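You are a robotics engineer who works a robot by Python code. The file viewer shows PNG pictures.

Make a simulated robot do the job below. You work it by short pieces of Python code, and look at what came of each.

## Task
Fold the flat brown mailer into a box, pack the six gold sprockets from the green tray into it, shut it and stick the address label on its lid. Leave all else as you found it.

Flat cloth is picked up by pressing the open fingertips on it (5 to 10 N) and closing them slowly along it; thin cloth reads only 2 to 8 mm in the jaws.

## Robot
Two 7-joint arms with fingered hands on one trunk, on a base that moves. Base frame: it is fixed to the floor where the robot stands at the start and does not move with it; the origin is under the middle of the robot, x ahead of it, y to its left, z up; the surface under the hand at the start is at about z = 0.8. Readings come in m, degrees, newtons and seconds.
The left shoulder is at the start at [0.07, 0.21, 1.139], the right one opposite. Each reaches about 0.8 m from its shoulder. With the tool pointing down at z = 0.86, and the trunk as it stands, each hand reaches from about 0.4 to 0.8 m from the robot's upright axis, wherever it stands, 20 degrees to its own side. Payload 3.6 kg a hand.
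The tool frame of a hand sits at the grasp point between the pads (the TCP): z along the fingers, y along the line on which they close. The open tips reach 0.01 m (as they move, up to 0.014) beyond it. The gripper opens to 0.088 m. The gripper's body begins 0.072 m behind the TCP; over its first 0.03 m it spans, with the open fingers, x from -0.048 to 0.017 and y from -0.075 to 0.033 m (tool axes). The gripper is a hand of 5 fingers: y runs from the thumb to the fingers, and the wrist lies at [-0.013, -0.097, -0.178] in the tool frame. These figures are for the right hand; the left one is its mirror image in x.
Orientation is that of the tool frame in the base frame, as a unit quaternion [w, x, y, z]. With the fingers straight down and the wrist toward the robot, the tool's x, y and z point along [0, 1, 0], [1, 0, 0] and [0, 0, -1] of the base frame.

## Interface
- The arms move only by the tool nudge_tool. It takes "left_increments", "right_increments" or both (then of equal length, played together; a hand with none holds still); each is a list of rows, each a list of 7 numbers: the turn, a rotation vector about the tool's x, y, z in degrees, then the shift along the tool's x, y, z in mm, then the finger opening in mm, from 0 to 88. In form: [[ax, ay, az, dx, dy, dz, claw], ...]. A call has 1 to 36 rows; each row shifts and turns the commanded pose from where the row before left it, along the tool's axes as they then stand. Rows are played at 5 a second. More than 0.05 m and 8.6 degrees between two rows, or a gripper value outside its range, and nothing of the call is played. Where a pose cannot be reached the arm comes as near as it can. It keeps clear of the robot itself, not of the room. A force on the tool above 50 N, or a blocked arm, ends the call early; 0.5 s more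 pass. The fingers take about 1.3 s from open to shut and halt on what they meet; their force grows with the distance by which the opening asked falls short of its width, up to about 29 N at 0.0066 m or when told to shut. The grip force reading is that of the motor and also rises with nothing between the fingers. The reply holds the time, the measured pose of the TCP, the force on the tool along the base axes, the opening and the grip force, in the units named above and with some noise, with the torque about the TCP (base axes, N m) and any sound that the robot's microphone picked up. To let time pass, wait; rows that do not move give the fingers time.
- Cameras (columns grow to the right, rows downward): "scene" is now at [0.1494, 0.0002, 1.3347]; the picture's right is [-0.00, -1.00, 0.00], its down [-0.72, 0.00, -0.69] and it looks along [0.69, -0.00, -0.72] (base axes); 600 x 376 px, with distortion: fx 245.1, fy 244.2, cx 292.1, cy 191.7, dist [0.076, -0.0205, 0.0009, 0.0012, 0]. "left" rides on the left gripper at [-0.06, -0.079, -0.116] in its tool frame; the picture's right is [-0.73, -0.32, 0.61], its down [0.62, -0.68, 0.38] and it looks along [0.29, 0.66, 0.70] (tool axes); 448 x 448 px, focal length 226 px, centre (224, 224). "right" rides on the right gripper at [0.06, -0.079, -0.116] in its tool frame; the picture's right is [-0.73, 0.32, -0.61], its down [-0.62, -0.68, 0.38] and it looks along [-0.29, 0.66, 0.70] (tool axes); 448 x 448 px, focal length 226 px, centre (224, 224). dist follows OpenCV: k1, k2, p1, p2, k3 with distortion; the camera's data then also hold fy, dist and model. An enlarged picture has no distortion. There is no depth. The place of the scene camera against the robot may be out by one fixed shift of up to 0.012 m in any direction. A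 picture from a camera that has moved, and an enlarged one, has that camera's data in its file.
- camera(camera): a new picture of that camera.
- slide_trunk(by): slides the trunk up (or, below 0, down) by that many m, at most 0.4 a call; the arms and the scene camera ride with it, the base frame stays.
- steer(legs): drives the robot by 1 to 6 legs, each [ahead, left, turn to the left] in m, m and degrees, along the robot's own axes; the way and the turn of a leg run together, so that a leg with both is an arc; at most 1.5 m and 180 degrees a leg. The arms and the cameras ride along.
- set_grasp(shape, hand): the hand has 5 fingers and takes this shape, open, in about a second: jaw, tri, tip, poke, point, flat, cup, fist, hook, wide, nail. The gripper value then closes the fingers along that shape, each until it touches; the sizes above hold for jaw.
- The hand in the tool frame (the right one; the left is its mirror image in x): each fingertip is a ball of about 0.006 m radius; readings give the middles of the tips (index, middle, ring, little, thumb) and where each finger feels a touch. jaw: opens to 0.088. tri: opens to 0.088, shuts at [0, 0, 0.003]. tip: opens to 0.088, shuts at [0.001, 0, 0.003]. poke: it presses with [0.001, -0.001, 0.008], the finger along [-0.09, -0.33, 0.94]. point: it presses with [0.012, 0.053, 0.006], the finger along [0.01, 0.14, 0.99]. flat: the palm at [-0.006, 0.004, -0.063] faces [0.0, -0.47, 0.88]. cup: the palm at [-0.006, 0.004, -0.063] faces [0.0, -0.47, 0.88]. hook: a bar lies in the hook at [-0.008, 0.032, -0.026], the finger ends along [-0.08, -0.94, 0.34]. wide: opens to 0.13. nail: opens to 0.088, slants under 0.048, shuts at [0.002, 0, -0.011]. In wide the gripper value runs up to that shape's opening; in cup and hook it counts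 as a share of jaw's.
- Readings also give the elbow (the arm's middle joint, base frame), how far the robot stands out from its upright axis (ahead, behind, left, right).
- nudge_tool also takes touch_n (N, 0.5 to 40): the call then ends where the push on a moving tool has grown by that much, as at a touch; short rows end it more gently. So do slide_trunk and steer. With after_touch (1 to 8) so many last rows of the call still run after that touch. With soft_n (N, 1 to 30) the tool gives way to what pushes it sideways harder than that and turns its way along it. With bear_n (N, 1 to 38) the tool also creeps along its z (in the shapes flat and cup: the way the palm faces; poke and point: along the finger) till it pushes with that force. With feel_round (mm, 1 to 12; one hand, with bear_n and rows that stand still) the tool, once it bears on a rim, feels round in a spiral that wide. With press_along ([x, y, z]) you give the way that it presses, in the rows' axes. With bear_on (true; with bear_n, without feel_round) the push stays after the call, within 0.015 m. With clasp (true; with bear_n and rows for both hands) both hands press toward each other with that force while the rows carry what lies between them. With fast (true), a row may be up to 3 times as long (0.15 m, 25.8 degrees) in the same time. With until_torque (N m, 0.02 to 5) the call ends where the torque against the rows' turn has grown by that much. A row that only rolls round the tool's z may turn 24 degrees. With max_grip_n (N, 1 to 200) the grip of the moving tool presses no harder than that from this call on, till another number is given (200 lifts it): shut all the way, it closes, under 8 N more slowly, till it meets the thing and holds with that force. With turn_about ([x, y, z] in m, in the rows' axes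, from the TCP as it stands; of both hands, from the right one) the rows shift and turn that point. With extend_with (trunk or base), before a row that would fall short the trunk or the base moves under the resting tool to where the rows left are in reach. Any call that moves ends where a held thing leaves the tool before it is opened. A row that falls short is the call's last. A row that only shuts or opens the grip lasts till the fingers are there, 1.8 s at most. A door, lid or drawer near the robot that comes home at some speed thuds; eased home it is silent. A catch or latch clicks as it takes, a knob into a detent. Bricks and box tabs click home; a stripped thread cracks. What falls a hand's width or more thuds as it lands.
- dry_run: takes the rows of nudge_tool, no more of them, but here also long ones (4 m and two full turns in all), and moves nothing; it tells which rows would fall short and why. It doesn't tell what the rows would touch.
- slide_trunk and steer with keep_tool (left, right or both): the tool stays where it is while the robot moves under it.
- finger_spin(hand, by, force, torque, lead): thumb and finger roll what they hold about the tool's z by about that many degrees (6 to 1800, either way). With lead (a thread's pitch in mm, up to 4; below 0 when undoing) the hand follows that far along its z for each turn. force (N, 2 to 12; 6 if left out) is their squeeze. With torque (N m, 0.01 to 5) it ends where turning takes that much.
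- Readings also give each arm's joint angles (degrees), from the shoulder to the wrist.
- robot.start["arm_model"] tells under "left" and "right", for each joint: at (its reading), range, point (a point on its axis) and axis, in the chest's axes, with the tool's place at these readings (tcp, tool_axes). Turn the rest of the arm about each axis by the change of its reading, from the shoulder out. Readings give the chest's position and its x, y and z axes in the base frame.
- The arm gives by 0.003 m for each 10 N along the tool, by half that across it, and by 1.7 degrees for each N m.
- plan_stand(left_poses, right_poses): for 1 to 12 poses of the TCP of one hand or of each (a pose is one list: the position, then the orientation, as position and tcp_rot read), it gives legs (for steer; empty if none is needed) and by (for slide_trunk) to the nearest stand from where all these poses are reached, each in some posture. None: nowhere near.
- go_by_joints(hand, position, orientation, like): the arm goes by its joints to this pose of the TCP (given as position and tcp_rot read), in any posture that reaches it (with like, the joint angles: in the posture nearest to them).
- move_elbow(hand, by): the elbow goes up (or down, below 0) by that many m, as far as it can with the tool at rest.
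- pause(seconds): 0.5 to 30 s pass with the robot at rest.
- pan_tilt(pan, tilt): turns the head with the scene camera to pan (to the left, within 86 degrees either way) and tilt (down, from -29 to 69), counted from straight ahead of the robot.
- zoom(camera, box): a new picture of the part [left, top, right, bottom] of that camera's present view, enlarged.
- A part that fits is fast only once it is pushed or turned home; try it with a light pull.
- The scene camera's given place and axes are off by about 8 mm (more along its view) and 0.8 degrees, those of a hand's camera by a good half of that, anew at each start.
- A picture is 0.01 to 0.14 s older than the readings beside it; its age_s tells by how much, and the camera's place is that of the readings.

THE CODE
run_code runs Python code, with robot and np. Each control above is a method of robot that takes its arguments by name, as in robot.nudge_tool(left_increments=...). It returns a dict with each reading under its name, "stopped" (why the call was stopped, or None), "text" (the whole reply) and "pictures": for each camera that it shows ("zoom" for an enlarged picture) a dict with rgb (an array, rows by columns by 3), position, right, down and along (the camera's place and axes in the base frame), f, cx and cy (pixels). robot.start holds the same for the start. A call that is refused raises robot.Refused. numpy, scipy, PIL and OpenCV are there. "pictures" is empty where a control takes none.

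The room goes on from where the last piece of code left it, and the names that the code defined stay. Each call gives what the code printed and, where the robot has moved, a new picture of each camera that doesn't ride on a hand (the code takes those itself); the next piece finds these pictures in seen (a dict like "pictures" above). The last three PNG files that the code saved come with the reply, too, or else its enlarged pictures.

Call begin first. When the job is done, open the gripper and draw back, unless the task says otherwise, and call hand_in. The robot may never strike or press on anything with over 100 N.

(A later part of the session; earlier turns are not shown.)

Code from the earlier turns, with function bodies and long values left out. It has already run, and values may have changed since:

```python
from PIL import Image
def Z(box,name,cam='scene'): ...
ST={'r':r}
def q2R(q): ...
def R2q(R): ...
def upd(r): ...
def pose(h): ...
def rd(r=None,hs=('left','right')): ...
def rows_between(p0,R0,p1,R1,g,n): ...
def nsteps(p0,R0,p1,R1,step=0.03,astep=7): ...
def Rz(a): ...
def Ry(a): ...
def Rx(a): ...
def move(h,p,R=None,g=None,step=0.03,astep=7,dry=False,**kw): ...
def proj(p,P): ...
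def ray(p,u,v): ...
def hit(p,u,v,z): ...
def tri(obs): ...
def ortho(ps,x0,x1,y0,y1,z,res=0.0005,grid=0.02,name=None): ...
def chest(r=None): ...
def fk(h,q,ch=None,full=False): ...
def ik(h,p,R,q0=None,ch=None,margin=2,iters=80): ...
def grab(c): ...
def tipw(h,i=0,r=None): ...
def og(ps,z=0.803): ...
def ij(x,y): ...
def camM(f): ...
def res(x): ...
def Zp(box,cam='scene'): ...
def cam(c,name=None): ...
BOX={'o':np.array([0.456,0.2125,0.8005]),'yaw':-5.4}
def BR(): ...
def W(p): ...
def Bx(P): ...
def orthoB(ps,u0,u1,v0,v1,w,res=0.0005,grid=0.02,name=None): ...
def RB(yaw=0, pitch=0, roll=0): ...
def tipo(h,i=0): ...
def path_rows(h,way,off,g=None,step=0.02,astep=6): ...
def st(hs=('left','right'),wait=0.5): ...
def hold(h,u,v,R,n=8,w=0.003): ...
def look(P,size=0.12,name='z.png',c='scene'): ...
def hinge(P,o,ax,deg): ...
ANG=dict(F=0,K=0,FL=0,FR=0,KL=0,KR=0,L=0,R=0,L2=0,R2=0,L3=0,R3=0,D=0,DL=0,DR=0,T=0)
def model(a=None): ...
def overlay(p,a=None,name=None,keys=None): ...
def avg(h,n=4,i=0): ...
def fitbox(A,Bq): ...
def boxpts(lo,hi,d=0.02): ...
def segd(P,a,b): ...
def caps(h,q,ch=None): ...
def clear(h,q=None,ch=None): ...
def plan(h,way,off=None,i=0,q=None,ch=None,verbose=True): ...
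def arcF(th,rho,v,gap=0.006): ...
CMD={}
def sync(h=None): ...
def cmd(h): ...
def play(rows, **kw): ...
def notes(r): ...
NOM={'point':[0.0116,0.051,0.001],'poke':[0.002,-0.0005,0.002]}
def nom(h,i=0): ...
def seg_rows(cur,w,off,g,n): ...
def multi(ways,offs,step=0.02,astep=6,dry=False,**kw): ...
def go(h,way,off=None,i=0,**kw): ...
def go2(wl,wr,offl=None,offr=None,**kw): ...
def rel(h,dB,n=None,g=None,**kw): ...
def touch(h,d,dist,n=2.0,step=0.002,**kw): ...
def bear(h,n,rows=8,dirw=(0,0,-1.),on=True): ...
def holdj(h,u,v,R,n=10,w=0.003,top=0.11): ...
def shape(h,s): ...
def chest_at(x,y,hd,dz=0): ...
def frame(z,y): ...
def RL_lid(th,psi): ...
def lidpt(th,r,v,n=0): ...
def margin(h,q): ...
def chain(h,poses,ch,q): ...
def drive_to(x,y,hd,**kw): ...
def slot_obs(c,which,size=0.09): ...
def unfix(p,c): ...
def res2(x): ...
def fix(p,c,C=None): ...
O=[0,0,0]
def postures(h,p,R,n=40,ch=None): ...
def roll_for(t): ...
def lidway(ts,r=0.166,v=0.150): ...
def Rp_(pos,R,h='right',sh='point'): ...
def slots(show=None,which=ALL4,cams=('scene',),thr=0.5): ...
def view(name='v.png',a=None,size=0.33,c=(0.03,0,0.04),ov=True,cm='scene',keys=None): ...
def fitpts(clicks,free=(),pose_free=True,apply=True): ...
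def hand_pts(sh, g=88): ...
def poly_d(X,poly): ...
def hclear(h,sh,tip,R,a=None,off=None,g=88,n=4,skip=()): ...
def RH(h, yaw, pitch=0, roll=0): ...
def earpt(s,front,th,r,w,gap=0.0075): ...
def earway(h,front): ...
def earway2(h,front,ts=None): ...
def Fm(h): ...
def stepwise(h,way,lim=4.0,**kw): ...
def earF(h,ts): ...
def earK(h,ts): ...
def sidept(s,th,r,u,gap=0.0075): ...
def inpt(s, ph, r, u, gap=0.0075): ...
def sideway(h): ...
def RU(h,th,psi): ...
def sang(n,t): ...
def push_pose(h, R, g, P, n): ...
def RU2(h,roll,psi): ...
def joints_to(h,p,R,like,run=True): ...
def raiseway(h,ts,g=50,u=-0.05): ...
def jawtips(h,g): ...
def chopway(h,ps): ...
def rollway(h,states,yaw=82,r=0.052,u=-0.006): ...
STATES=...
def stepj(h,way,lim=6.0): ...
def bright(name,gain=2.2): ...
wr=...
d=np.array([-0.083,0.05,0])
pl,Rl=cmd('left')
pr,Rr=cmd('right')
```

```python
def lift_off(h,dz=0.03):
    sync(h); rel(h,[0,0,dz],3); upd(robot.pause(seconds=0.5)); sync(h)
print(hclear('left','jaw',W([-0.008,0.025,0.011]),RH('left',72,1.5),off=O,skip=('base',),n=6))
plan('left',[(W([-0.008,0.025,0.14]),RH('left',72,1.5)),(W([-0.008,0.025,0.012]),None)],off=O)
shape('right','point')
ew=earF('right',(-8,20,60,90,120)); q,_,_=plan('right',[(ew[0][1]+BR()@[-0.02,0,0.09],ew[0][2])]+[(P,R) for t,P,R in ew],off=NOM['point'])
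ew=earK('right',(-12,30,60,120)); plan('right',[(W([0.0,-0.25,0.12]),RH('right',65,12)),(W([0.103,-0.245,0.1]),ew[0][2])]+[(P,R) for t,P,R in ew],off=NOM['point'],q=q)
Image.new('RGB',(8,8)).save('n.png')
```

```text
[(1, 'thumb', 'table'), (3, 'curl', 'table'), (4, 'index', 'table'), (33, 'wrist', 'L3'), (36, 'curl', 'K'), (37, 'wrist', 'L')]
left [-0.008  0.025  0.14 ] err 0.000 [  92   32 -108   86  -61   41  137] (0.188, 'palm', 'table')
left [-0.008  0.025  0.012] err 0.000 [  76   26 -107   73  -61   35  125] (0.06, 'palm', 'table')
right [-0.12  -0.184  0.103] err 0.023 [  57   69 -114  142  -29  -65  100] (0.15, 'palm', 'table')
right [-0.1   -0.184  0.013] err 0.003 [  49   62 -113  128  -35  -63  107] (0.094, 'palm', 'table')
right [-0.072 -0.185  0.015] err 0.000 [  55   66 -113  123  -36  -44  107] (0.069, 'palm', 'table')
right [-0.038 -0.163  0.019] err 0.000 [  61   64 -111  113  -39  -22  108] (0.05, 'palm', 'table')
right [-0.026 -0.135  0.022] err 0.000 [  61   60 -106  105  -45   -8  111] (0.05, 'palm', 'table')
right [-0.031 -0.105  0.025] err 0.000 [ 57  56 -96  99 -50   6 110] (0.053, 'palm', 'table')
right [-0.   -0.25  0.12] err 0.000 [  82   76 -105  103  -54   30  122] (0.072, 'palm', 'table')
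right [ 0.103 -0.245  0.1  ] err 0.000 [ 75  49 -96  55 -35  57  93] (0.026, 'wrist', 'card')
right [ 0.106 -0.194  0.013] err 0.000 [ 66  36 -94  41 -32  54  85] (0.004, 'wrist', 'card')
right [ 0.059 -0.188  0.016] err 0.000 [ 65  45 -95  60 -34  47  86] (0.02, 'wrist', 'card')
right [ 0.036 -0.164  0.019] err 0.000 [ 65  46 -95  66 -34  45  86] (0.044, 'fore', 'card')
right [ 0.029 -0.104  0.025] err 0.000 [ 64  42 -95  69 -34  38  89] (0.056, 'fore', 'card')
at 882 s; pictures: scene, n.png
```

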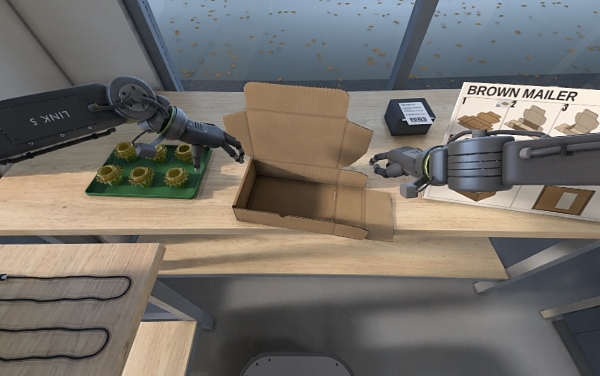

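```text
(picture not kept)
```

```python
holdj('left',-0.008,0.025,RH('left',72,1.5),14,top=0.15); st(['left'])
def earF(h,ts): s=1 if h=='left' else -1; return [(t,earpt(s,True,t,0.058,0.0145+max(t,0)*0.0001),RH(h,42+t*0.25,22,0)) for t in ts]
ew=earF('right',(-8,10,20,32,45,60,75,90,105,119))
for t,P,R in ew[::3]: print(t,hclear('right','point',P,R,dict(FR=max(t,0))))
wr=[(W([-0.115,-0.2,0.12]),ew[0][2]),(ew[0][1]+BR()@[-0.008,0,0.02],None)]
plan('right',wr); go('right',wr); st(['right'])
ok=stepwise('right',ew,lim=3.5)
view('a.png',dict(FR=119),size=0.15,c=(-0.03,-0.13,0.04))
if ok:
    upd(robot.pause(seconds=1)); go('right',[(P,R) for t,P,R in earF('right',(105,90,75,65))],step=0.008)
    go('right',[(tipw('right')+BR()@[0,-0.04,0.09],None)])
    view('b.png',dict(FR=87),size=0.15,c=(-0.0,-0.13,0.04))
```

```text
left tip [ 0.002  -0.0202  0.0077] th [-0.0245  0.0745  0.0055] F [-1.76  3.37 14.72] touch [None, [0.0083, 0.0515, 0.0095], None, None, [-0.0005, -0.05, 0.0058]] J [  75   27 -106   73  -62   34  124]
-8 [(8, 'index', 'FR'), (8, 'index', 'table'), (12, 'index', 'R'), (16, 'thumb', 'table')]
32 [(0, 'index', 'FR'), (8, 'index', 'R'), (12, 'index', 'table'), (18, 'curl', 'R3')]
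75 [(0, 'index', 'FR'), (12, 'index', 'R'), (16, 'index', 'table'), (20, 'index', 'base')]
119 [(0, 'index', 'FR'), (17, 'index', 'base'), (18, 'thumb', 'FR'), (20, 'index', 'table')]
right [-0.115 -0.2    0.12 ] err 0.002 [  96   84 -144  142  -26  -32   94] (0.174, 'palm', 'table')
right [-0.108 -0.184  0.034] err 0.000 [  78   66 -141  128  -46  -44  117] (0.103, 'palm', 'table')
right tip [-0.1038 -0.1845  0.0369] th [-0.1326 -0.2029  0.0475] F [ 0.27 -0.23 -0.25] touch None J [  68   71 -126  129  -42  -39  108]
-8 [-0.1 -0.2  0. ] 0.2 [] | 10 [-0.4  0.1  0.2] 0.4 [0] | 20 [-0.5  0.  -0.6] 0.8 [0] | 32 [-0.6 -0.   0.2] 0.7 [0] | 45 [-0.4 -0.9 -0.1] 1.0 [0] | 60 [-0.7 -0.8 -0.2] 1.1 [0] | 75 [-0.2 -0.3 -0.4] 0.5 [0] | 90 [-0.  -0.6 -0.1] 0.7 [0] | 105 [ 0.4 -0.9 -0.7] 1.2 [0] | 119 [ 0.5 -0.8 -0.4] 1.0 [0] |
at 919 s; pictures: scene, a.png, b.png
```

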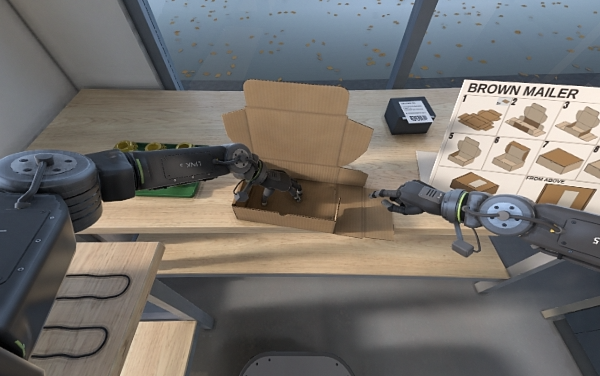

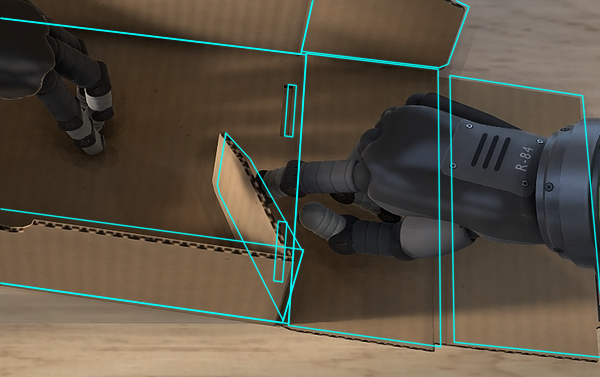

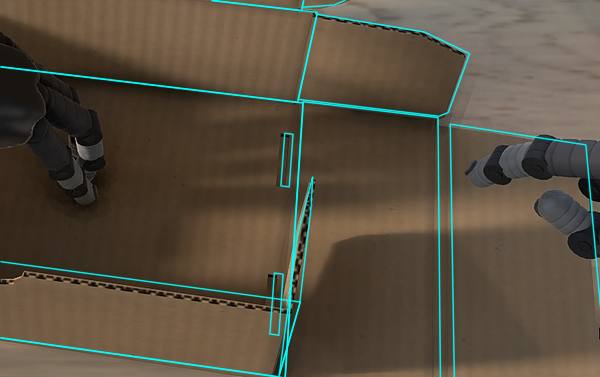

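```python
ANG.update(FR=87,F=86.5)
shape('right','poke')
def earH(h,ts): s=1 if h=='left' else -1; return [(t,earpt(s,False,t,0.066-t*0.0001,0.045+t*0.00004),RH(h,27+t/5,max(t,0)/7,max(0,20-t/5))) for t in ts]
ew=earH('right',(-8,0,10,20,32,45,60,75,90,105,119))
wr=[(W([0.03,-0.25,0.11]),ew[0][2]),(W([0.10,-0.245,0.06]),None),(W([0.102,-0.22,0.046]),None)]
for P,R in wr: print(hclear('right','poke',P,ew[0][2]))
q,e,mc=plan('right',wr+[(P,R) for t,P,R in ew[::5]],off=NOM['poke'])
assert mc[0]>0.02 and e<0.003
go('right',wr,step=0.015); print(clear('right'))
ok=stepwise('right',ew[:6],lim=3.5)
view('a.png',dict(KR=45),size=0.15,c=(0.04,-0.14,0.04))
```

```text
[(71, 'index', 'DR'), (71, 'palm', 'DR'), (77, 'curl', 'DR'), (80, 'index', 'KR')]
[(33, 'index', 'KR'), (49, 'thumb', 'KR'), (53, 'index', 'R3'), (54, 'index', 'table')]
[(13, 'index', 'KR'), (21, 'thumb', 'KR'), (36, 'curl', 'KR'), (40, 'index', 'table')]
right [ 0.03 -0.25  0.11] err 0.009 [ 112   55 -145   97  -43   13  170] (0.096, 'palm', 'card')
right [ 0.1   -0.245  0.06 ] err 0.000 [  92   46 -128   74  -38   19  161] (0.047, 'wrist', 'card')
right [ 0.102 -0.22   0.046] err 0.000 [  90   42 -128   73  -37   17  163] (0.057, 'wrist', 'card')
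right [ 0.101 -0.193  0.045] err 0.000 [  91   39 -131   73  -37   14  167] (0.079, 'wrist', 'card')
right [ 0.046 -0.177  0.047] err 0.000 [ 102   38 -145   93  -10   -5  131] (0.089, 'palm', 'table')
right [ 0.034 -0.108  0.05 ] err 0.000 [  95   35 -137   97  -22  -16  123] (0.096, 'palm', 'table')
Traceback (most recent call last):
  File "code108", line 9, in <module>
    assert mc[0]>0.02 and e<0.003
           ^^^^^^^^^^^^^^^^^^^^^^
AssertionError
at 922 s; pictures: scene
```

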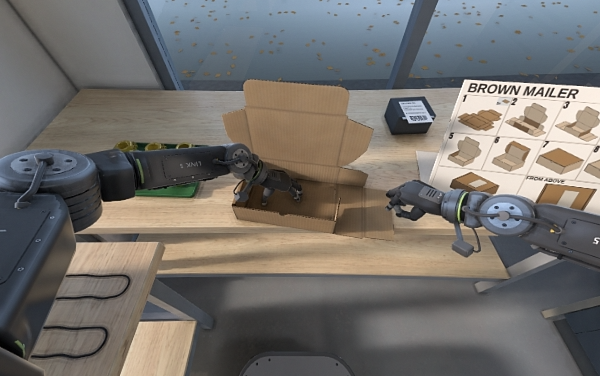

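```python
go('right',[(W([-0.02,-0.25,0.17]),RH('right',45,8,5))]); print(ST['r']['right_joint angles'])
p=W([0.0,-0.26,0.17]); R=ew[0][2]
for q in postures('right',p,R,30): print(np.round(q).astype(int),np.round(fk('right',q,None,True)[2][3],2))
joints_to('right',p,R,[85,60,-100,100,100,-25,20],run=False)
Image.new('RGB',(8,8)).save('n.png')
```

```text
>> right hand out of reach, approached as far as the arm can: row 5 (row 5: joint 6, 7 at its end (1 is at the shoulder); short by 0.004 m and 1.0 degrees)
[16.9, 40.9, -3.3, 118.7, -116.6, 80.3, 172.9]
[ 40  66 -41 110  80 -56  24] [ 0.01 -0.25  1.1 ]
[ 109   70 -125  110   96  -31   26] [ 0.02 -0.26  1.22]
[  75   73  -83  110  -92   42 -154] [ 0.01 -0.26  1.16]
[ 106   71 -121  110  -85   32 -154] [ 0.02 -0.26  1.21]
[ -50  120   27  110  -68   18 -162] [ 0.04 -0.24  1.28]
[ 25  51 -14 110  70 -74  19] [ 0.01 -0.21  1.02]
[ 123  -14  142  110  -73  -69 -104] [0.17 0.08 1.34]
[ -42  136    8  110 -159   -8  -61] [ 0.07 -0.19  1.34]
[-43 131  12 110 160  -8 -23] [ 0.06 -0.2   1.32]
[123 -13 143 110 106  68  76] [0.16 0.08 1.34]
[-62 112  44 110 100 -27  25] [ 0.03 -0.25  1.24]
target [  94.   73. -105.  110.   91.  -37.   26.] 0.0 from [  16.9   40.9   -3.3  118.7 -116.6   80.3  172.9] (0.142, 'palm', 'card') (14, 'index', 'DR')
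NOT RUN
at 928 s; pictures: scene, n.png
```

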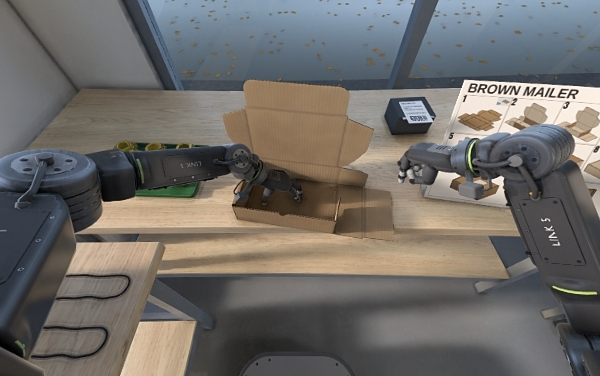

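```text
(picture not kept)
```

```python
for pt in ([-0.08,-0.30,0.2],[-0.1,-0.33,0.16],[-0.06,-0.33,0.2]):
    joints_to('right',W(pt),RH('right',45,8,10),[60,75,-65,115,95,-45,10],run=False)
Image.new('RGB',(8,8)).save('n.png')
```

```text
target [ 57.  91. -65. 127.  99. -39.  -4.] 0.0 from [  16.9   40.9   -3.3  118.7 -116.6   80.3  172.9] (0.186, 'palm', 'card') (62, 'curl', 'DR')
NOT RUN
target [ 51.  97. -69. 126. 106. -30. -17.] 0.0 from [  16.9   40.9   -3.3  118.7 -116.6   80.3  172.9] (0.186, 'palm', 'card') (65, 'curl', 'DR')
NOT RUN
target [ 57.  92. -64. 120. 108. -41. -15.] 0.0 from [  16.9   40.9   -3.3  118.7 -116.6   80.3  172.9] (0.181, 'palm', 'card') (61, 'curl', 'DR')
NOT RUN
at 928 s; pictures: n.png
```

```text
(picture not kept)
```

```python
assert joints_to('right',W([-0.08,-0.30,0.2]),RH('right',45,8,10),[60,75,-65,115,95,-45,10])
st(['right']); sync('right')
q,e,mc=plan('right',wr+[(P,R) for t,P,R in ew[::5]],off=NOM['poke'])
assert mc[0]>0.02 and e<0.003
go('right',wr,step=0.015); print(clear('right'))
ok=stepwise('right',ew[:6],lim=3.5)
view('a.png',dict(KR=45),size=0.15,c=(0.04,-0.14,0.04))
```

```text
target [ 57.  91. -65. 127.  99. -39.  -4.] 0.0 from [  16.9   40.9   -3.3  118.7 -116.6   80.3  172.9] (0.186, 'palm', 'card') (62, 'curl', 'DR')
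[53.3, 91.9, -60.8, 126.9, 99.9, -38.6, -4.8]
right tip [-0.0811 -0.2978  0.1981] th [-0.0844 -0.3048  0.234 ] F [-0.13 -0.64 -0.72] touch None J [ 53  92 -61 127 100 -39  -5]
right [ 0.03 -0.25  0.11] err 0.000 [ 53  64 -64  99  82 -44  20] (0.101, 'palm', 'card')
right [ 0.1   -0.245  0.06 ] err 0.000 [ 55  49 -64  74  89 -43   3] (0.047, 'wrist', 'card')
right [ 0.102 -0.22   0.046] err 0.000 [ 55  46 -66  73  86 -42   5] (0.057, 'wrist', 'card')
right [ 0.101 -0.193  0.045] err 0.000 [ 56  43 -67  73  83 -41  10] (0.079, 'wrist', 'card')
right [ 0.046 -0.177  0.047] err 0.000 [ 53  50 -72  93  64 -36  19] (0.089, 'palm', 'table')
right [ 0.034 -0.108  0.05 ] err 0.000 [ 50  45 -73  97  47 -29  18] (0.096, 'palm', 'table')
[(0.058, 'wrist', 'card'), (0.071, 'palm', 'card'), (0.075, 'fore', 'card')]
-8 [-0.2 -0.5  0.3] 0.6 [] | 0 [ 0.2  0.2 -0. ] 0.3 [] | 10 [ 0.6  0.  -0.2] 0.6 [0] | 20 [ 0.7 -0.6  0.1] 1.0 [0] | 32 [1.  0.2 0.1] 1.0 [0] | 45 [ 1.  -0.6  0.3] 1.2 [0] |
at 950 s; pictures: scene, a.png
```

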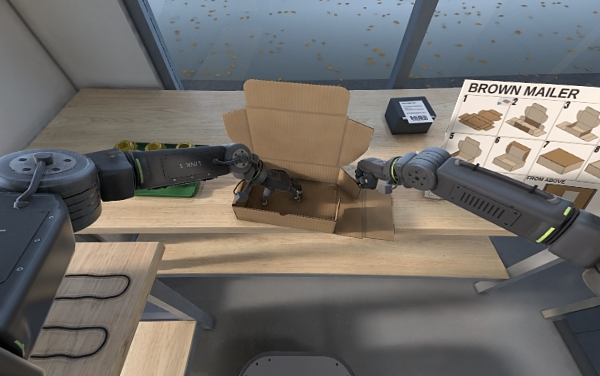

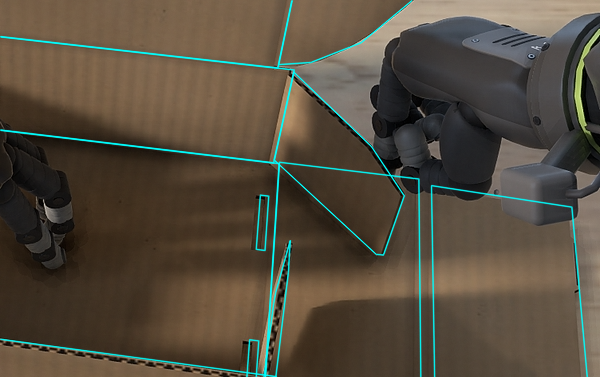

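```python
ok=stepwise('right',ew[6:],lim=3.5); upd(robot.pause(seconds=1))
go('right',[(P,R) for t,P,R in earH('right',(105,90,75,68))],step=0.008)
go('right',[(tipw('right')+BR()@[-0.03,-0.05,0.05],None),(W([-0.08,-0.29,0.17]),RH('right',45,15))])
ANG.update(KR=87); view('a.png',size=0.16,c=(0.0,-0.13,0.04)); view('b.png',size=0.16,c=(0.0,-0.13,0.04),cm='right')
shape('right','jaw')
Rp1=[(W([-0.13,-0.29,0.15]),RU2('right',0,42)),(W([-0.12,-0.28,0.03]),RU2('right',0,42)),(W([-0.066,-0.25,0.028]),RU2('right',0,42))]
def raiseway(h,ts,g=50,u=-0.05):
    s=1 if h=='left' else -1; out=[]
    for t in ts:
        R=RU2(h,max(0,t*0.95-12),42-t*0.08); n=BR()@np.array([0,s*np.sin(np.radians(t)),-np.cos(np.radians(t))])
        gg=min(88,max(g,88-(t-15)*2.0)); uu=u-0.014*np.clip((12-t)/6,0,1)
        out.append((t,push_pose(h,R,gg,sidept(s,t,0.122,uu),n),R,gg))
    return out
full=Rp1[1:]+[(P,R) for t,P,R,g in raiseway('right',(0,15,40,60,80))+chopway('right',(0,30,60,90))]
for q in postures('right',*Rp1[0],40):
    w,mc,qs=chain('right',full,None,q)
    if w<0.02: print(np.round(q).astype(int),'elbow',np.round(fk('right',q,None,True)[2][3],2),'%.3f'%w,mc,'ins',np.round(qs[1]).astype(int),'end',np.round(qs[-1]).astype(int))
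print(W(model()['R3']))
```

```text
60 [ 0.5 -0.4 -0.4] 0.8 [0] | 75 [ 0.6 -0.5  0.2] 0.8 [0] | 90 [-0.2 -0.9  0. ] 1.0 [0] | 105 [-0.1 -0.5  0.3] 0.6 [0] | 119 [-0.4 -0.8 -0.2] 0.9 [0] | 
[[ 0.2586  0.0553  0.803 ]
 [ 0.4205  0.0293  0.803 ]
 [ 0.4062 -0.0408  0.803 ]
 [ 0.2502 -0.0158  0.803 ]]
at 969 s; pictures: scene, a.png, b.png
```

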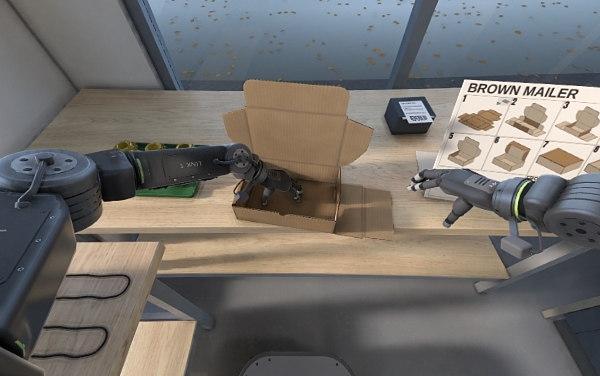

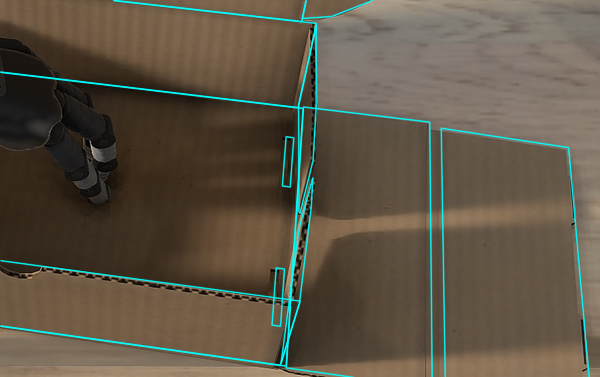

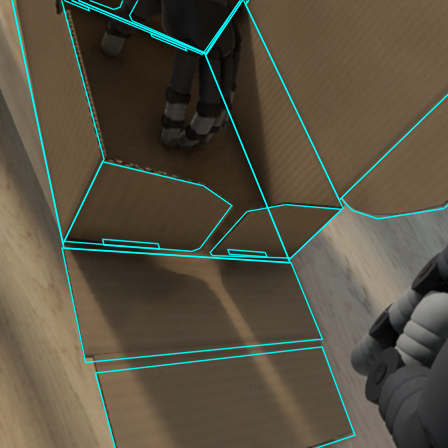

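```python
shape('right','point')
def sideway(h,ts,ps):
    s=1 if h=='left' else -1
    w=[(t,sidept(s,t,0.12+max(t,0)*0.00015,-0.066+max(t-15,0)*0.00075,gap=0.0075+0.007*np.clip((40-t)/40,0,1)),RH(h,42+max(t,0)*0.25,40,0)) for t in ts]
    w+=[(90+p,inpt(s,p,0.058,-0.01),RH(h,65,40-p*0.28,0)) for p in ps]
    return w
sw=sideway('right',(-3,5,12,20,30,40,50,60,65,70,75,82,90),(10,20,35,50,65,80,92))
for t,P,R in sw[::3]+sw[-1:]: print(t,np.round(W(Bx(P)),3),hclear('right','point',P,R,sang('R',max(t,0))))
wr=[(W([-0.12,-0.27,0.07]),RH('right',45,28)),(W([-0.115,-0.265,-0.022]),RH('right',42,40)),(W([-0.07,-0.25,-0.022]),None)]
plan('right',wr+[(P,R) for t,P,R in sw[::3]],off=NOM['point']); go('right',wr+[(P,R) for t,P,R in sw[::3]],dry=True,step=0.04,astep=8)
Image.new('RGB',(8,8)).save('n.png')
```

```text
-3 [0.268 0.014 0.782] [(-37, 'thumb', 'table'), (-34, 'curl', 'table'), (-28, 'cam', 'table'), (-28, 'wrist', 'table')]
20 [0.272 0.013 0.835] [(-6, 'index', 'R3'), (11, 'thumb', 'R3'), (15, 'thumb', 'table'), (18, 'curl', 'table')]
50 [0.299 0.04  0.896] [(0, 'index', 'R3'), (17, 'thumb', 'R3'), (37, 'curl', 'R3'), (40, 'palm', 'R3')]
70 [0.32  0.074 0.923] [(0, 'index', 'R3'), (24, 'thumb', 'R3'), (46, 'curl', 'R3'), (51, 'index', 'R')]
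90 [0.341 0.115 0.936] [(0, 'index', 'R3'), (29, 'thumb', 'R3'), (49, 'curl', 'R3'), (54, 'index', 'R')]
125 [0.347 0.153 0.933] [(0, 'index', 'R3'), (27, 'thumb', 'R3'), (44, 'curl', 'R3'), (53, 'thumb', 'R')]
170 [0.352 0.184 0.895] [(0, 'index', 'R3'), (19, 'thumb', 'R3'), (24, 'curl', 'R3'), (26, 'curl', 'R')]
182 [0.353 0.186 0.881] [(0, 'index', 'R3'), (14, 'thumb', 'R3'), (17, 'curl', 'R'), (17, 'curl', 'R3')]
right [-0.12 -0.27  0.07] err 0.000 [  89   93 -145  126  -93  -20  150] (0.14, 'palm', 'table')
right [-0.115 -0.265 -0.022] err 0.000 [  61   62 -143  100  -91  -64  156] (0.096, 'palm', 'table')
right [-0.07  -0.25  -0.022] err 0.000 [  63   59 -141   96  -88  -60  159] (0.05, 'palm', 'table')
right [-0.066 -0.25  -0.018] err 0.000 [  64   59 -141   97  -88  -59  160] (0.047, 'palm', 'table')
right [-0.062 -0.25   0.034] err 0.000 [  77   67 -144  104  -96  -50  164] (0.052, 'palm', 'table')
right [-0.04  -0.219  0.095] err 0.007 [  90   70 -145  110 -102  -37  170] (0.074, 'palm', 'table')
right [-0.025 -0.183  0.123] err 0.014 [  96   65 -145  112  -99  -33  170] (0.11, 'wrist', 'table')
right [-0.01  -0.138  0.136] err 0.020 [  98   56 -145  110  -94  -33  170] (0.12, 'wrist', 'table')
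right [-0.01  -0.1    0.133] err 0.013 [ 104   50 -145  111  -86  -22  170] (0.134, 'wrist', 'table')
right [-0.01  -0.069  0.094] err 0.000 [ 105   39 -145  107  -63  -12  156] (0.128, 'palm', 'table')
right hand would fall short: row 15, 17 (row 15: joint 3, 7 at its end (1 is at the shoulder); short by 0.011 m and 2.0 degrees; another posture of the arm reaches the last pose; with extend_with the robot looks for a place from which the rows are in reach) 22
at 974 s; pictures: scene, n.png
```

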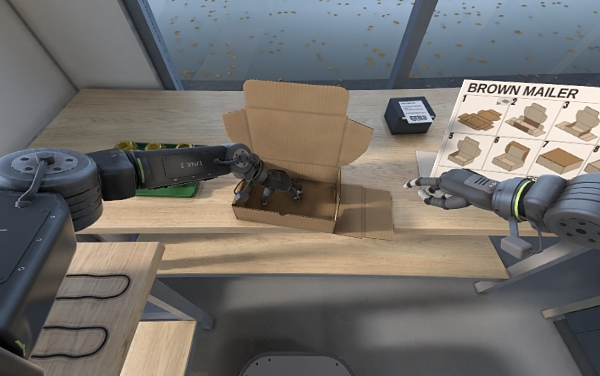

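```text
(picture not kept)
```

```python
Rs=RH('right',42,40); p0_,_=Rp_(W([-0.13,-0.27,0.05]),Rs)
poses=[Rp_(P,Rs) for P,_ in wr[1:]]+[Rp_(P,R) for t,P,R in sw[::2]+sw[-1:]]
for q in postures('right',p0_,Rs,40):
    w,mc,qs=chain('right',poses,None,q)
    if w<0.005: print(np.round(q).astype(int),'elbow',np.round(fk('right',q,None,True)[2][3],2),'%.3f'%w,mc,'ins',np.round(qs[1]).astype(int),'mid',np.round(qs[8]).astype(int),'end',np.round(qs[-1]).astype(int))
print(ST['r']['right_joint angles'])
Image.new('RGB',(8,8)).save('n.png')
```

```text
[ 22  83 -90 117  77  43 -25] elbow [-0.08 -0.28  1.13] 0.000 (0.047, 'palm', 'table') ins [ 26  67 -89  96  74  41 -18] mid [ 64  66 -98 105  33  18  33] end [  93   46 -127  106   35   -7   50]
[-39  20  20 117 105 -40 -85] elbow [-0.26 -0.09  0.95] 0.000 (0.047, 'palm', 'table') ins [-23  17  12  96 106 -42 -95] mid [  4  34  -8 105  94 -47 -59] end [ 22  33 -30 106  60 -59 -23]
[  54   82 -124  117   81   48  -26] elbow [-0.06 -0.28  1.14] 0.000 (0.047, 'palm', 'table') ins [  51   64 -123   96   85   52  -20] mid [  84   63 -123  105   57   24   14] end [  78   51 -107  106   65  -16   12]
[-45  42   8 117 -37  20  68] elbow [-0.24 -0.19  1.01] 0.000 (0.047, 'palm', 'table') ins [-24  36  -6  96 -40  24  65] mid [ 21  59 -42 105 -48  21 101] end [  36   46  -52  106 -115   43  167]
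[-46  63  -6 117  39  20   1] elbow [-0.18 -0.25  1.07] 0.000 (0.047, 'palm', 'table') ins [-14  56 -32  96  30  22   9] mid [ 45  66 -75 105   2  15  59] end [  97   43 -133  106    2   -5   87]
[-47  57  -1 117  19  17  18] elbow [-0.2  -0.23  1.05] 0.000 (0.047, 'palm', 'table') ins [-18  52 -25  96  14  20  22] mid [ 41  65 -70 105  -6  15  66] end [  98   43 -134  106   -7   -6   95]
[-26  -5  37 117  86 -69 -82] elbow [-0.21  0.03  0.9 ] 0.000 (0.047, 'palm', 'table') ins [-14  -4  33  96  84 -65 -92] mid [  6   7  15 105  75 -76 -62] end [ 15  14 -10 106  50 -76 -36]
[ -47   57   -2  117 -158  -18 -164] elbow [-0.2  -0.23  1.06] 0.000 (0.047, 'palm', 'table') ins [ -17   53  -28   96 -159  -21 -163] mid [  56   67  -88  105 -159  -16 -137] end [  94   45 -129  106 -153    6 -121]
[  70   79 -143  117   83   52  -27] elbow [-0.04 -0.27  1.15] 0.000 (0.047, 'palm', 'table') ins [  62   60 -139   96   92   59  -21] mid [  95   58 -140  105   69   31    7] end [ 103   39 -142  106  133    8  -40]
[48.9, 93.9, -66.1, 134.0, 67.2, -24.6, 15.2]
at 974 s; pictures: n.png
```

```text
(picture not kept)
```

```python
def joints_to(h,p,R,like,run=True,minb=25):
    q1,e=ik(h,p,R,like,margin=4); q0=np.array(ST['r'][h+'_joint angles']); S=np.linspace(0,1,20); mc=min(clear(h,q0+(q1-q0)*s)[0] for s in S)
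    sh=ST['r'][h+'_shape']; sh=sh if sh in('point','poke') else 'jaw'
    bc=min(hclear(h,sh,*fk(h,q0+(q1-q0)*s),off=O)[0] for s in S)
    print('target',np.round(q1),round(e,4),'from',q0,mc,bc)
    if run and mc[0]>0.03 and bc[0]>minb and e<1e-3:
        r=upd(robot.go_by_joints(hand=h,position=[float(a) for a in p],orientation=R2q(R),like=[float(a) for a in q1])); notes(r); CMD[h]=(np.array(p,float),R)
        print(r[h+'_joint angles']); return True
    print('NOT RUN')
assert joints_to('right',*Rp_(W([-0.13,-0.27,0.075]),Rs),[22,83,-90,117,77,43,-25])
go('right',wr[1:]+[(P,R) for t,P,R in sw[::3]],dry=True,step=0.04,astep=8)
go('right',wr[1:],step=0.015); st(); print(tipw('right'),ST['r']['right_elbow'])
view('a.png',size=0.16,c=(-0.05,-0.22,0.0)); view('b.png',size=0.1,c=(-0.06,-0.24,0.0),cm='right')
```

```text
target [ 23.  87. -89. 122.  79.  42. -26.] 0.0 from [ 48.9  93.9 -66.1 134.   67.2 -24.6  15.2] (0.144, 'palm', 'table') (56, 'thumb', 'table')
[24.0, 87.4, -90.0, 121.9, 78.8, 41.9, -26.2]
every row is in reach 18
left tip [ 0.004  -0.0209  0.0082] th [-0.0228  0.0712  0.0081] F [-0.66  0.75 14.57] touch [None, [0.0078, 0.0531, 0.0084], None, None, [-0.0039, -0.0528, 0.0061]] J [  76   27 -108   74  -62   34  125]
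right tip [-0.0711 -0.2469 -0.0192] th [-0.0985 -0.2693 -0.0195] F [-0.21 -0.03 -0.04] touch None J [ 25  67 -88  97  73  40 -18]
[0.2636 0.0176 0.7813] [-0.0358, -0.2476, 1.0617]
at 982 s; pictures: scene, a.png, b.png
```

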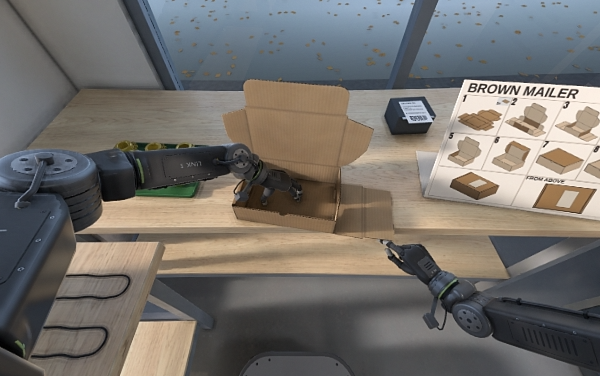

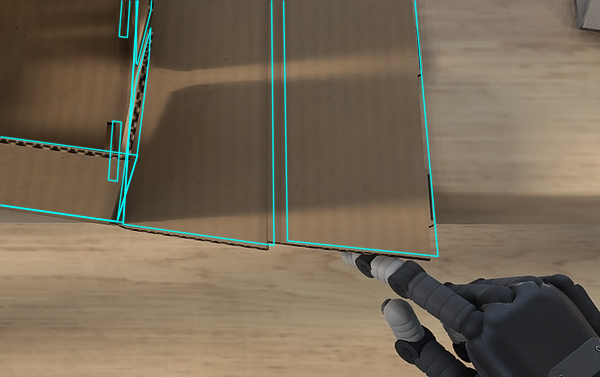

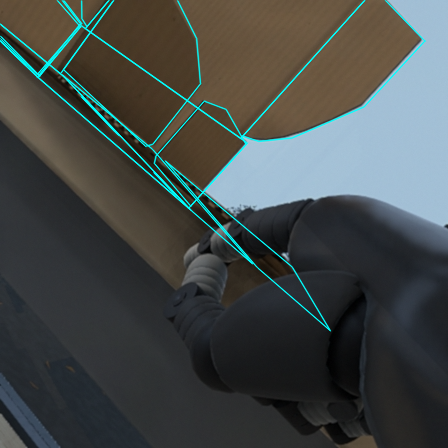

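```python
BOX['o']=W([-0.001,0.002,0])
sw=sideway('right',(-3,5,12,20,30,40,50,60,65,70,75,82,90),(10,20,35,50,65,80,92))
stepwise('right',sw[:8],lim=4.5); st(['left'],0)
a=dict(R=56,R2=4,R3=4)
view('a.png',a,size=0.13,c=(0.07,-0.15,0.12)); view('b.png',a,size=0.1,c=(0.08,-0.17,0.12),cm='right'); view('c.png',a,size=0.12,c=(0.08,-0.16,0.1),cm='left')
```

```text
-3 [-0.5  0.3 -0.3] 0.7 [0] | 5 [-0.1 -0.5 -0.3] 0.6 [0] | 12 [-0.6 -0.4 -0.5] 0.9 [0] | 20 [-0.4 -0.3 -0.5] 0.7 [0] | 30 [-0.5 -0.4 -1.3] 1.5 [0] | 40 [-0.1 -0.9 -1. ] 1.4 [0] | 50 [-0.3 -0.9 -0.9] 1.4 [0] | 60 [ 0. -1. -0.] 1.0 [0] | 
left tip [ 0.0037 -0.0236  0.0084] th [-0.0231  0.0684  0.0087] F [-0.31  1.23 14.72] touch [None, [0.0085, 0.0526, 0.009], None, None, [-0.0037, -0.0543, 0.0067]] J [  77   27 -108   74  -62   34  126]
at 1000 s; pictures: scene, a.png, b.png, c.png
```

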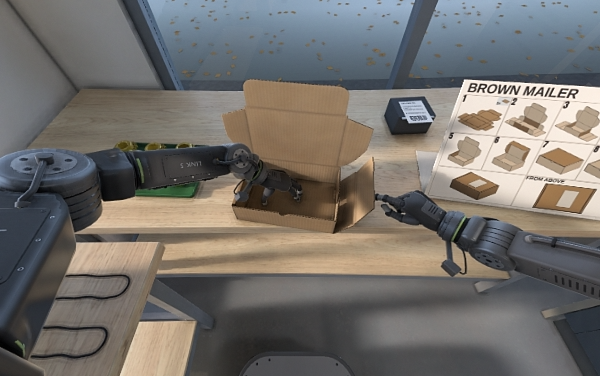

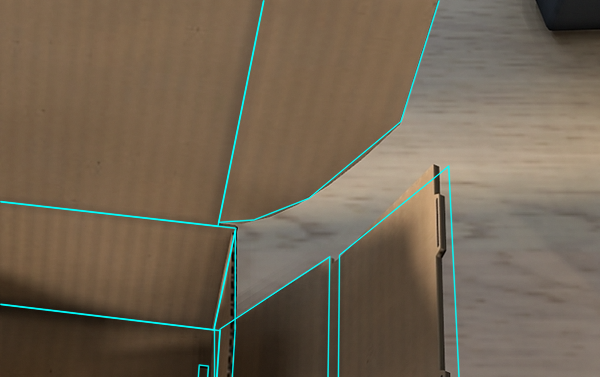

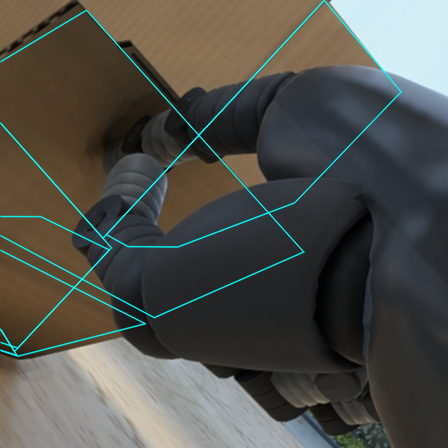

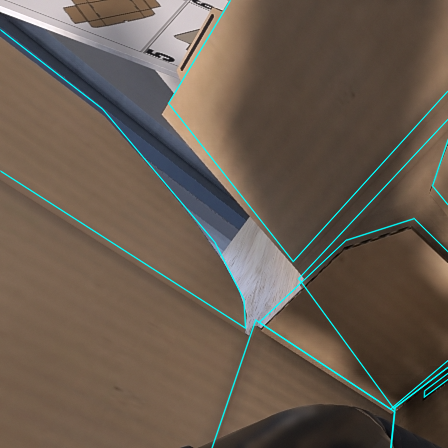

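```python
ok=stepwise('right',sw[8:13],lim=3.5)
if ok: ok=stepwise('right',sw[13:],lim=5)
view('a.png',dict(R=85,R2=48,R3=48),size=0.15,c=(0.0,-0.11,0.06))
if ok:
    upd(robot.pause(seconds=1))
    go('right',[(P,R) for t,P,R in sw[::-1][1:8]],step=0.01); go('right',[(tipw('right')+BR()@[-0.02,-0.06,0.02],None)])
    ANG.update(R=66,R2=31,R3=31)
    view('b.png',size=0.18,c=(0.0,-0.11,0.06)); view('c.png',size=0.14,c=(0.0,-0.13,0.06),cm='left')
```

```text
65 [-0.1 -0.5 -0.6] 0.8 [0] | 70 [-0.6 -1.4 -0. ] 1.5 [0] | 75 [ 0.  -0.2 -0.4] 0.4 [0] | 82 [ 0.2 -0.9  0. ] 0.9 [0] | 90 [-0.2 -0.8  0. ] 0.8 [0] | 
100 [ 0.3 -0.7  0. ] 0.7 [0] | 110 [-0.3 -1.2  0.4] 1.3 [0] | 125 [ 0.3 -1.9  0.7] 2.0 [0] | 140 [ 0.2 -2.1  1.1] 2.4 [0] | 155 [ 0.1 -1.8  1. ] 2.1 [0] | 170 [ 0.4 -0.7  2. ] 2.2 [0] | 182 [ 0.1 -0.4  1.9] 2.0 [0] |
at 1031 s; pictures: scene, a.png, b.png, c.png
```

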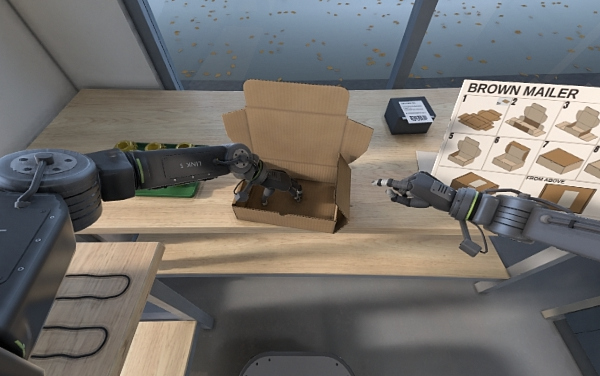

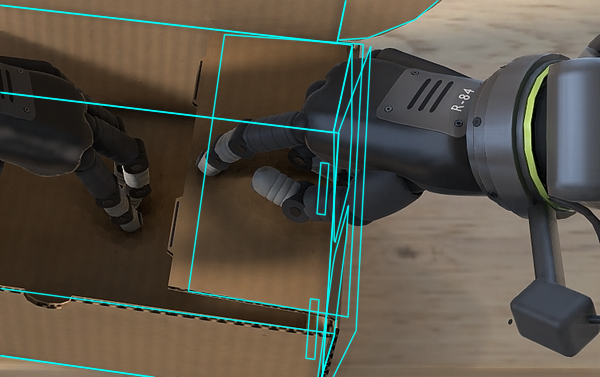

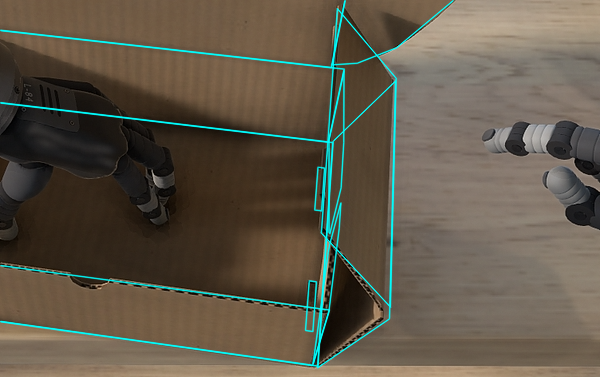

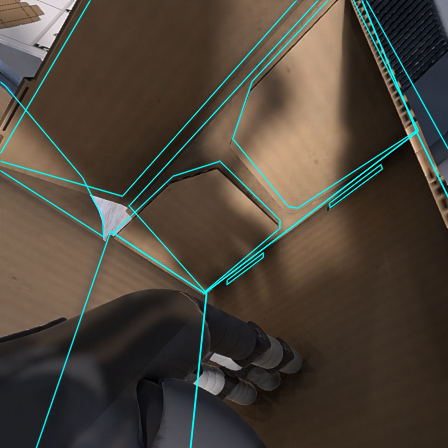

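```python
ANG.update(R=68,R2=30,R3=30)
shape('right','jaw')
print(hclear('left','jaw',W([-0.005,0.047,0.011]),RH('left',72,1.5),off=O,skip=('base',),n=6))
lift_off('left',0.02); holdj('left',-0.005,0.047,RH('left',72,1.5),14,top=0.03); st(['left'])
STATES[0]=(68,60,.055,0.015); STATES[1]=(68,60,.055,0); STATES[2]=(71,72,.055,0)
rw=rollway('right',STATES,u=0.003)
wr=[(rw[0][1]+BR()@[-0.01,-0.04,0.04],rw[0][2],68),(rw[0][1],None)]
plan('right',wr+[(P,R) for t,P,R,g in rw[2::2]],off=O); go('right',wr+[(P,R) for t,P,R,g in rw],off=O,dry=True)
Image.new('RGB',(8,8)).save('n.png')
```

```text
[(1, 'thumb', 'table'), (3, 'curl', 'table'), (4, 'index', 'table'), (19, 'wrist', 'L3'), (22, 'thumb', 'L3'), (22, 'wrist', 'L')]
left tip [0.0048 0.0024 0.0081] th [-0.0218  0.0967  0.0068] F [-1.44  3.99 14.66] touch [None, [0.0076, 0.0531, 0.011], None, None, [-0.0025, -0.055, 0.0062]] J [  76   30 -106   74  -60   36  121]
right [-0.021 -0.217  0.152] err 0.000 [  88   67 -115   98   -3   38   72] (0.154, 'wrist', 'card')
right [-0.011 -0.177  0.112] err 0.000 [  80   59 -112   93    2   34   65] (0.132, 'fore', 'card')
right [-0.011 -0.149  0.095] err 0.000 [  77   55 -110   92    4   31   63] (0.124, 'wrist', 'table')
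right [-0.011 -0.121  0.077] err 0.000 [  74   50 -108   90    5   28   61] (0.105, 'wrist', 'table')
right [-0.011 -0.106  0.064] err 0.000 [  89   42 -125   92   -1   18   76] (0.112, 'palm', 'table')
right [-0.01  -0.11   0.045] err 0.000 [  98   32 -139   91   -2   15   86] (0.094, 'palm', 'table')
right [-0.009 -0.118  0.033] err 0.000 [ 101   26 -145   89  -10   15   99] (0.081, 'palm', 'table')
right [-0.007 -0.125  0.028] err 0.000 [ 102   23 -145   88  -33   18  124] (0.074, 'palm', 'table')
every row is in reach 23
at 1040 s; pictures: scene, n.png
```

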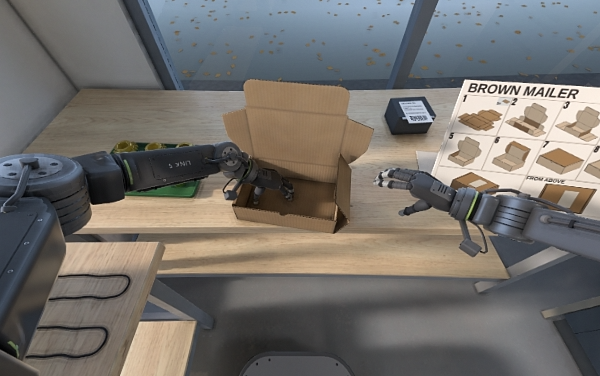

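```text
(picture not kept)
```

```python
go('right',wr,off=O); view('a.png',size=0.18,c=(0.0,-0.11,0.06))
stepj('right',rw[1:10],lim=7)
view('b.png',dict(R=90,R2=75,R3=75),size=0.15,c=(0.0,-0.11,0.05)); view('c.png',size=0.12,c=(0.0,-0.11,0.03),cm='left',ov=False); bright('c.png',1.6)
```

```text
(68, 60) [ 0.  -0.5  0.2] 0.5 [] g 68 op 0.069 gf 0.0
(71, 72) [-0.2 -0.2  0.2] 0.4 [0] g 68 op 0.0685 gf 0.1
(75, 80) [-0.1 -0.   0.2] 0.2 [0] g 68 op 0.0691 gf 0.0
(82, 88) [-0.  -0.7  1. ] 1.2 [0, 1] g 68 op 0.0681 gf 0.0
(88, 93) [ 0.6 -3.7  0.9] 3.9 [0, 1, 4] g 61 op 0.0439 gf 0.9
(90, 105) [-0.3 -1.3  3.1] 3.4 [2, 4] g 61 op 0.0459 gf 0.4
(90, 120) [-0.3  0.4  1.4] 1.5 [1] g 53 op 0.0534 gf 0.1
(90, 135) [-1.1  0.2  2.7] 3.0 [0, 1, 4] g 46 op 0.0394 gf 0.7
(90, 150) [-0.2 -0.3  3.4] 3.5 [0, 1, 3, 4] g 36 op 0.0304 gf 1.6
at 1063 s; pictures: scene, a.png, b.png, c.png
```

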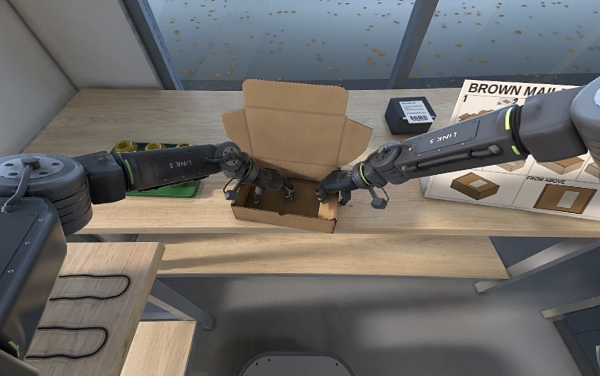

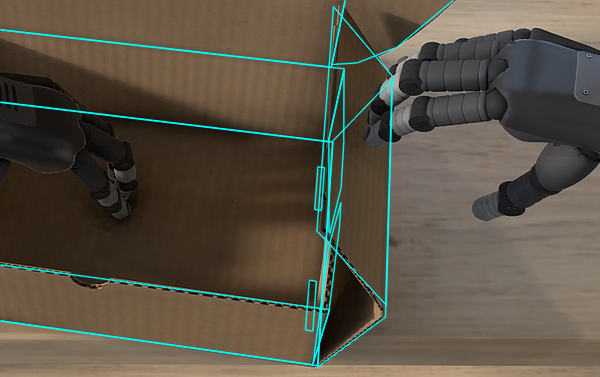

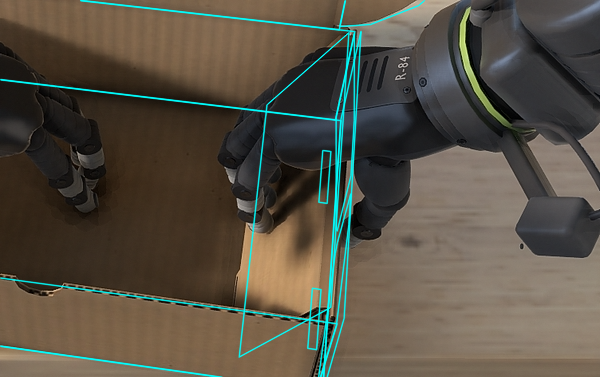

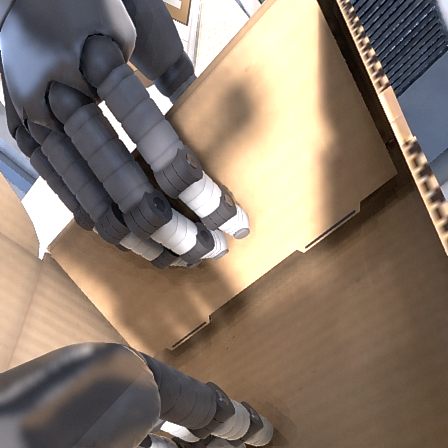

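```python
up=np.array([0,0,0.002])
stepj('right',[(t,P+up,R,g) for t,P,R,g in rw[10:12]],lim=12)
t,P,R,g=rw[-1]
stepj('right',[('a',P+up+BR()@[0,0.001,0],R,13),('b',P+up+BR()@[0,-0.002,0],R,8)],lim=12); st(['right'],1.5)
stepj('right',[('c',P+up+BR()@[0,-0.002,0],R,4)],lim=12); st(['right'],1.5); print(ST['r']['right_opening'],ST['r']['right_gripper_force'])
view('b.png',dict(R=90,R2=90,R3=90),size=0.15,c=(0.0,-0.11,0.05)); view('c.png',size=0.09,c=(0.0,-0.115,0.01),cm='left',ov=False); bright('c.png',1.6)
```

```text
(90, 162) [-1.2 -0.8  1.7] 2.2 [1, 2, 3, 4] g 26 op 0.027 gf 2.2
(90, 172) [-1.8  1.4  7.7] 8.1 [0, 1, 2, 3, 4] g 18 op 0.0218 gf 17.2
a [-4.   6.   8.9] 11.5 [0, 1, 2, 3, 4] g 13 op 0.0198 gf 29.4
b [-2.1  8.6 10.2] 13.5 [0, 1, 2, 3, 4] g 8 op 0.02 gf 29.2
LIMIT
right tip [-0.0122 -0.1081  0.0291] th [-0.01   -0.1351  0.032 ] F [-1.62  6.8   9.79] touch [[0.0056, 0.0141, 0.0035], [-0.0123, 0.0163, 0.0069], [-0.0245, 0.0162, 0.0019], [-0.0351, 0.0144, -0.0096], [0.0011, -0.0078, 0.0011]] J [ 105   23 -147   90  -27   16  119]
c [-1.8  5.   9.8] 11.1 [0, 1, 2, 3, 4] g 4 op 0.0183 gf 28.7
right tip [-0.0111 -0.1093  0.0291] th [-0.0088 -0.135   0.0339] F [-1.35  4.17  9.56] touch [[0.0047, 0.0114, 0.0031], [-0.0114, 0.0159, 0.0072], [-0.023, 0.0147, 0.0015], [-0.0358, 0.0134, -0.0085], [0.0, -0.0062, 0.0011]] J [ 105   23 -147   90  -27   16  120]
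0.0184 28.7
at 1077 s; pictures: scene, b.png, c.png
```

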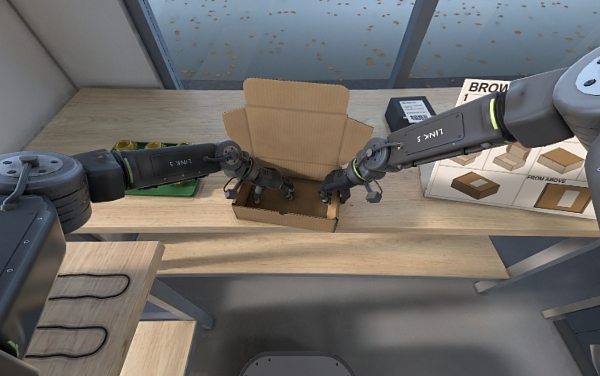

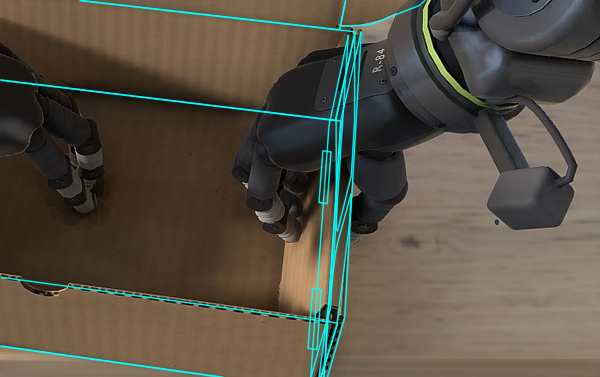

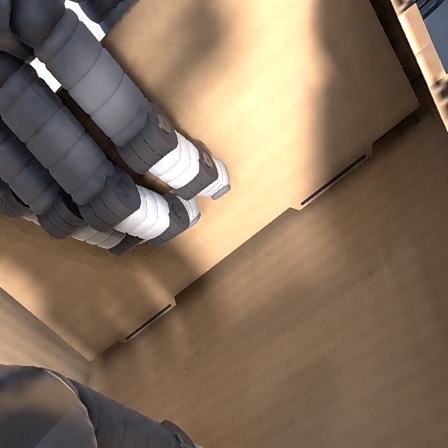

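```python
for k in range(3):
    rel('right',[0,0.0005 if k==0 else -0.0005,0.0018],2); st(['right'],1.2); print(ST['r']['right_opening'],ST['r']['right_gripper_force'])
    if ST['r']['right_opening']<0.0095: break
view('c.png',size=0.09,c=(0.0,-0.115,0.01),cm='left',ov=False); bright('c.png',1.6)
```

```text
right tip [-0.0108 -0.114   0.0302] th [-0.0105 -0.1353  0.0346] F [0.01 0.62 4.56] touch [[0.0051, 0.0106, 0.0021], [-0.0104, 0.0131, 0.0043], [-0.0222, 0.0123, 0.0015], [-0.035, 0.0126, -0.0105], [0.0012, -0.0049, 0.0004]] J [ 105   23 -147   90  -28   16  119]
0.0166 28.5
right tip [-0.0111 -0.117   0.0298] th [-0.0095 -0.1328  0.034 ] F [ 0.18 -2.5   0.08] touch [[0.0047, 0.007, 0.0021], [-0.0098, 0.0094, 0.003], [-0.0227, 0.0103, -0.0002], [-0.0361, 0.0114, -0.0099], [-0.001, -0.0016, 0.0001]] J [ 105   23 -147   90  -27   17  119]
0.0117 29.2
right tip [-0.0111 -0.1168  0.0303] th [-0.0096 -0.1329  0.0334] F [-0.68 -2.51 -0.2 ] touch [[0.0044, 0.007, 0.0035], [-0.0096, 0.0087, 0.0027], [-0.0236, 0.0101, -0.0001], [-0.0356, 0.0108, -0.0097], [0.0002, -0.0024, -0.0006]] J [ 105   23 -147   90  -27   17  119]
0.0113 28.9
at 1086 s; pictures: scene, c.png
```

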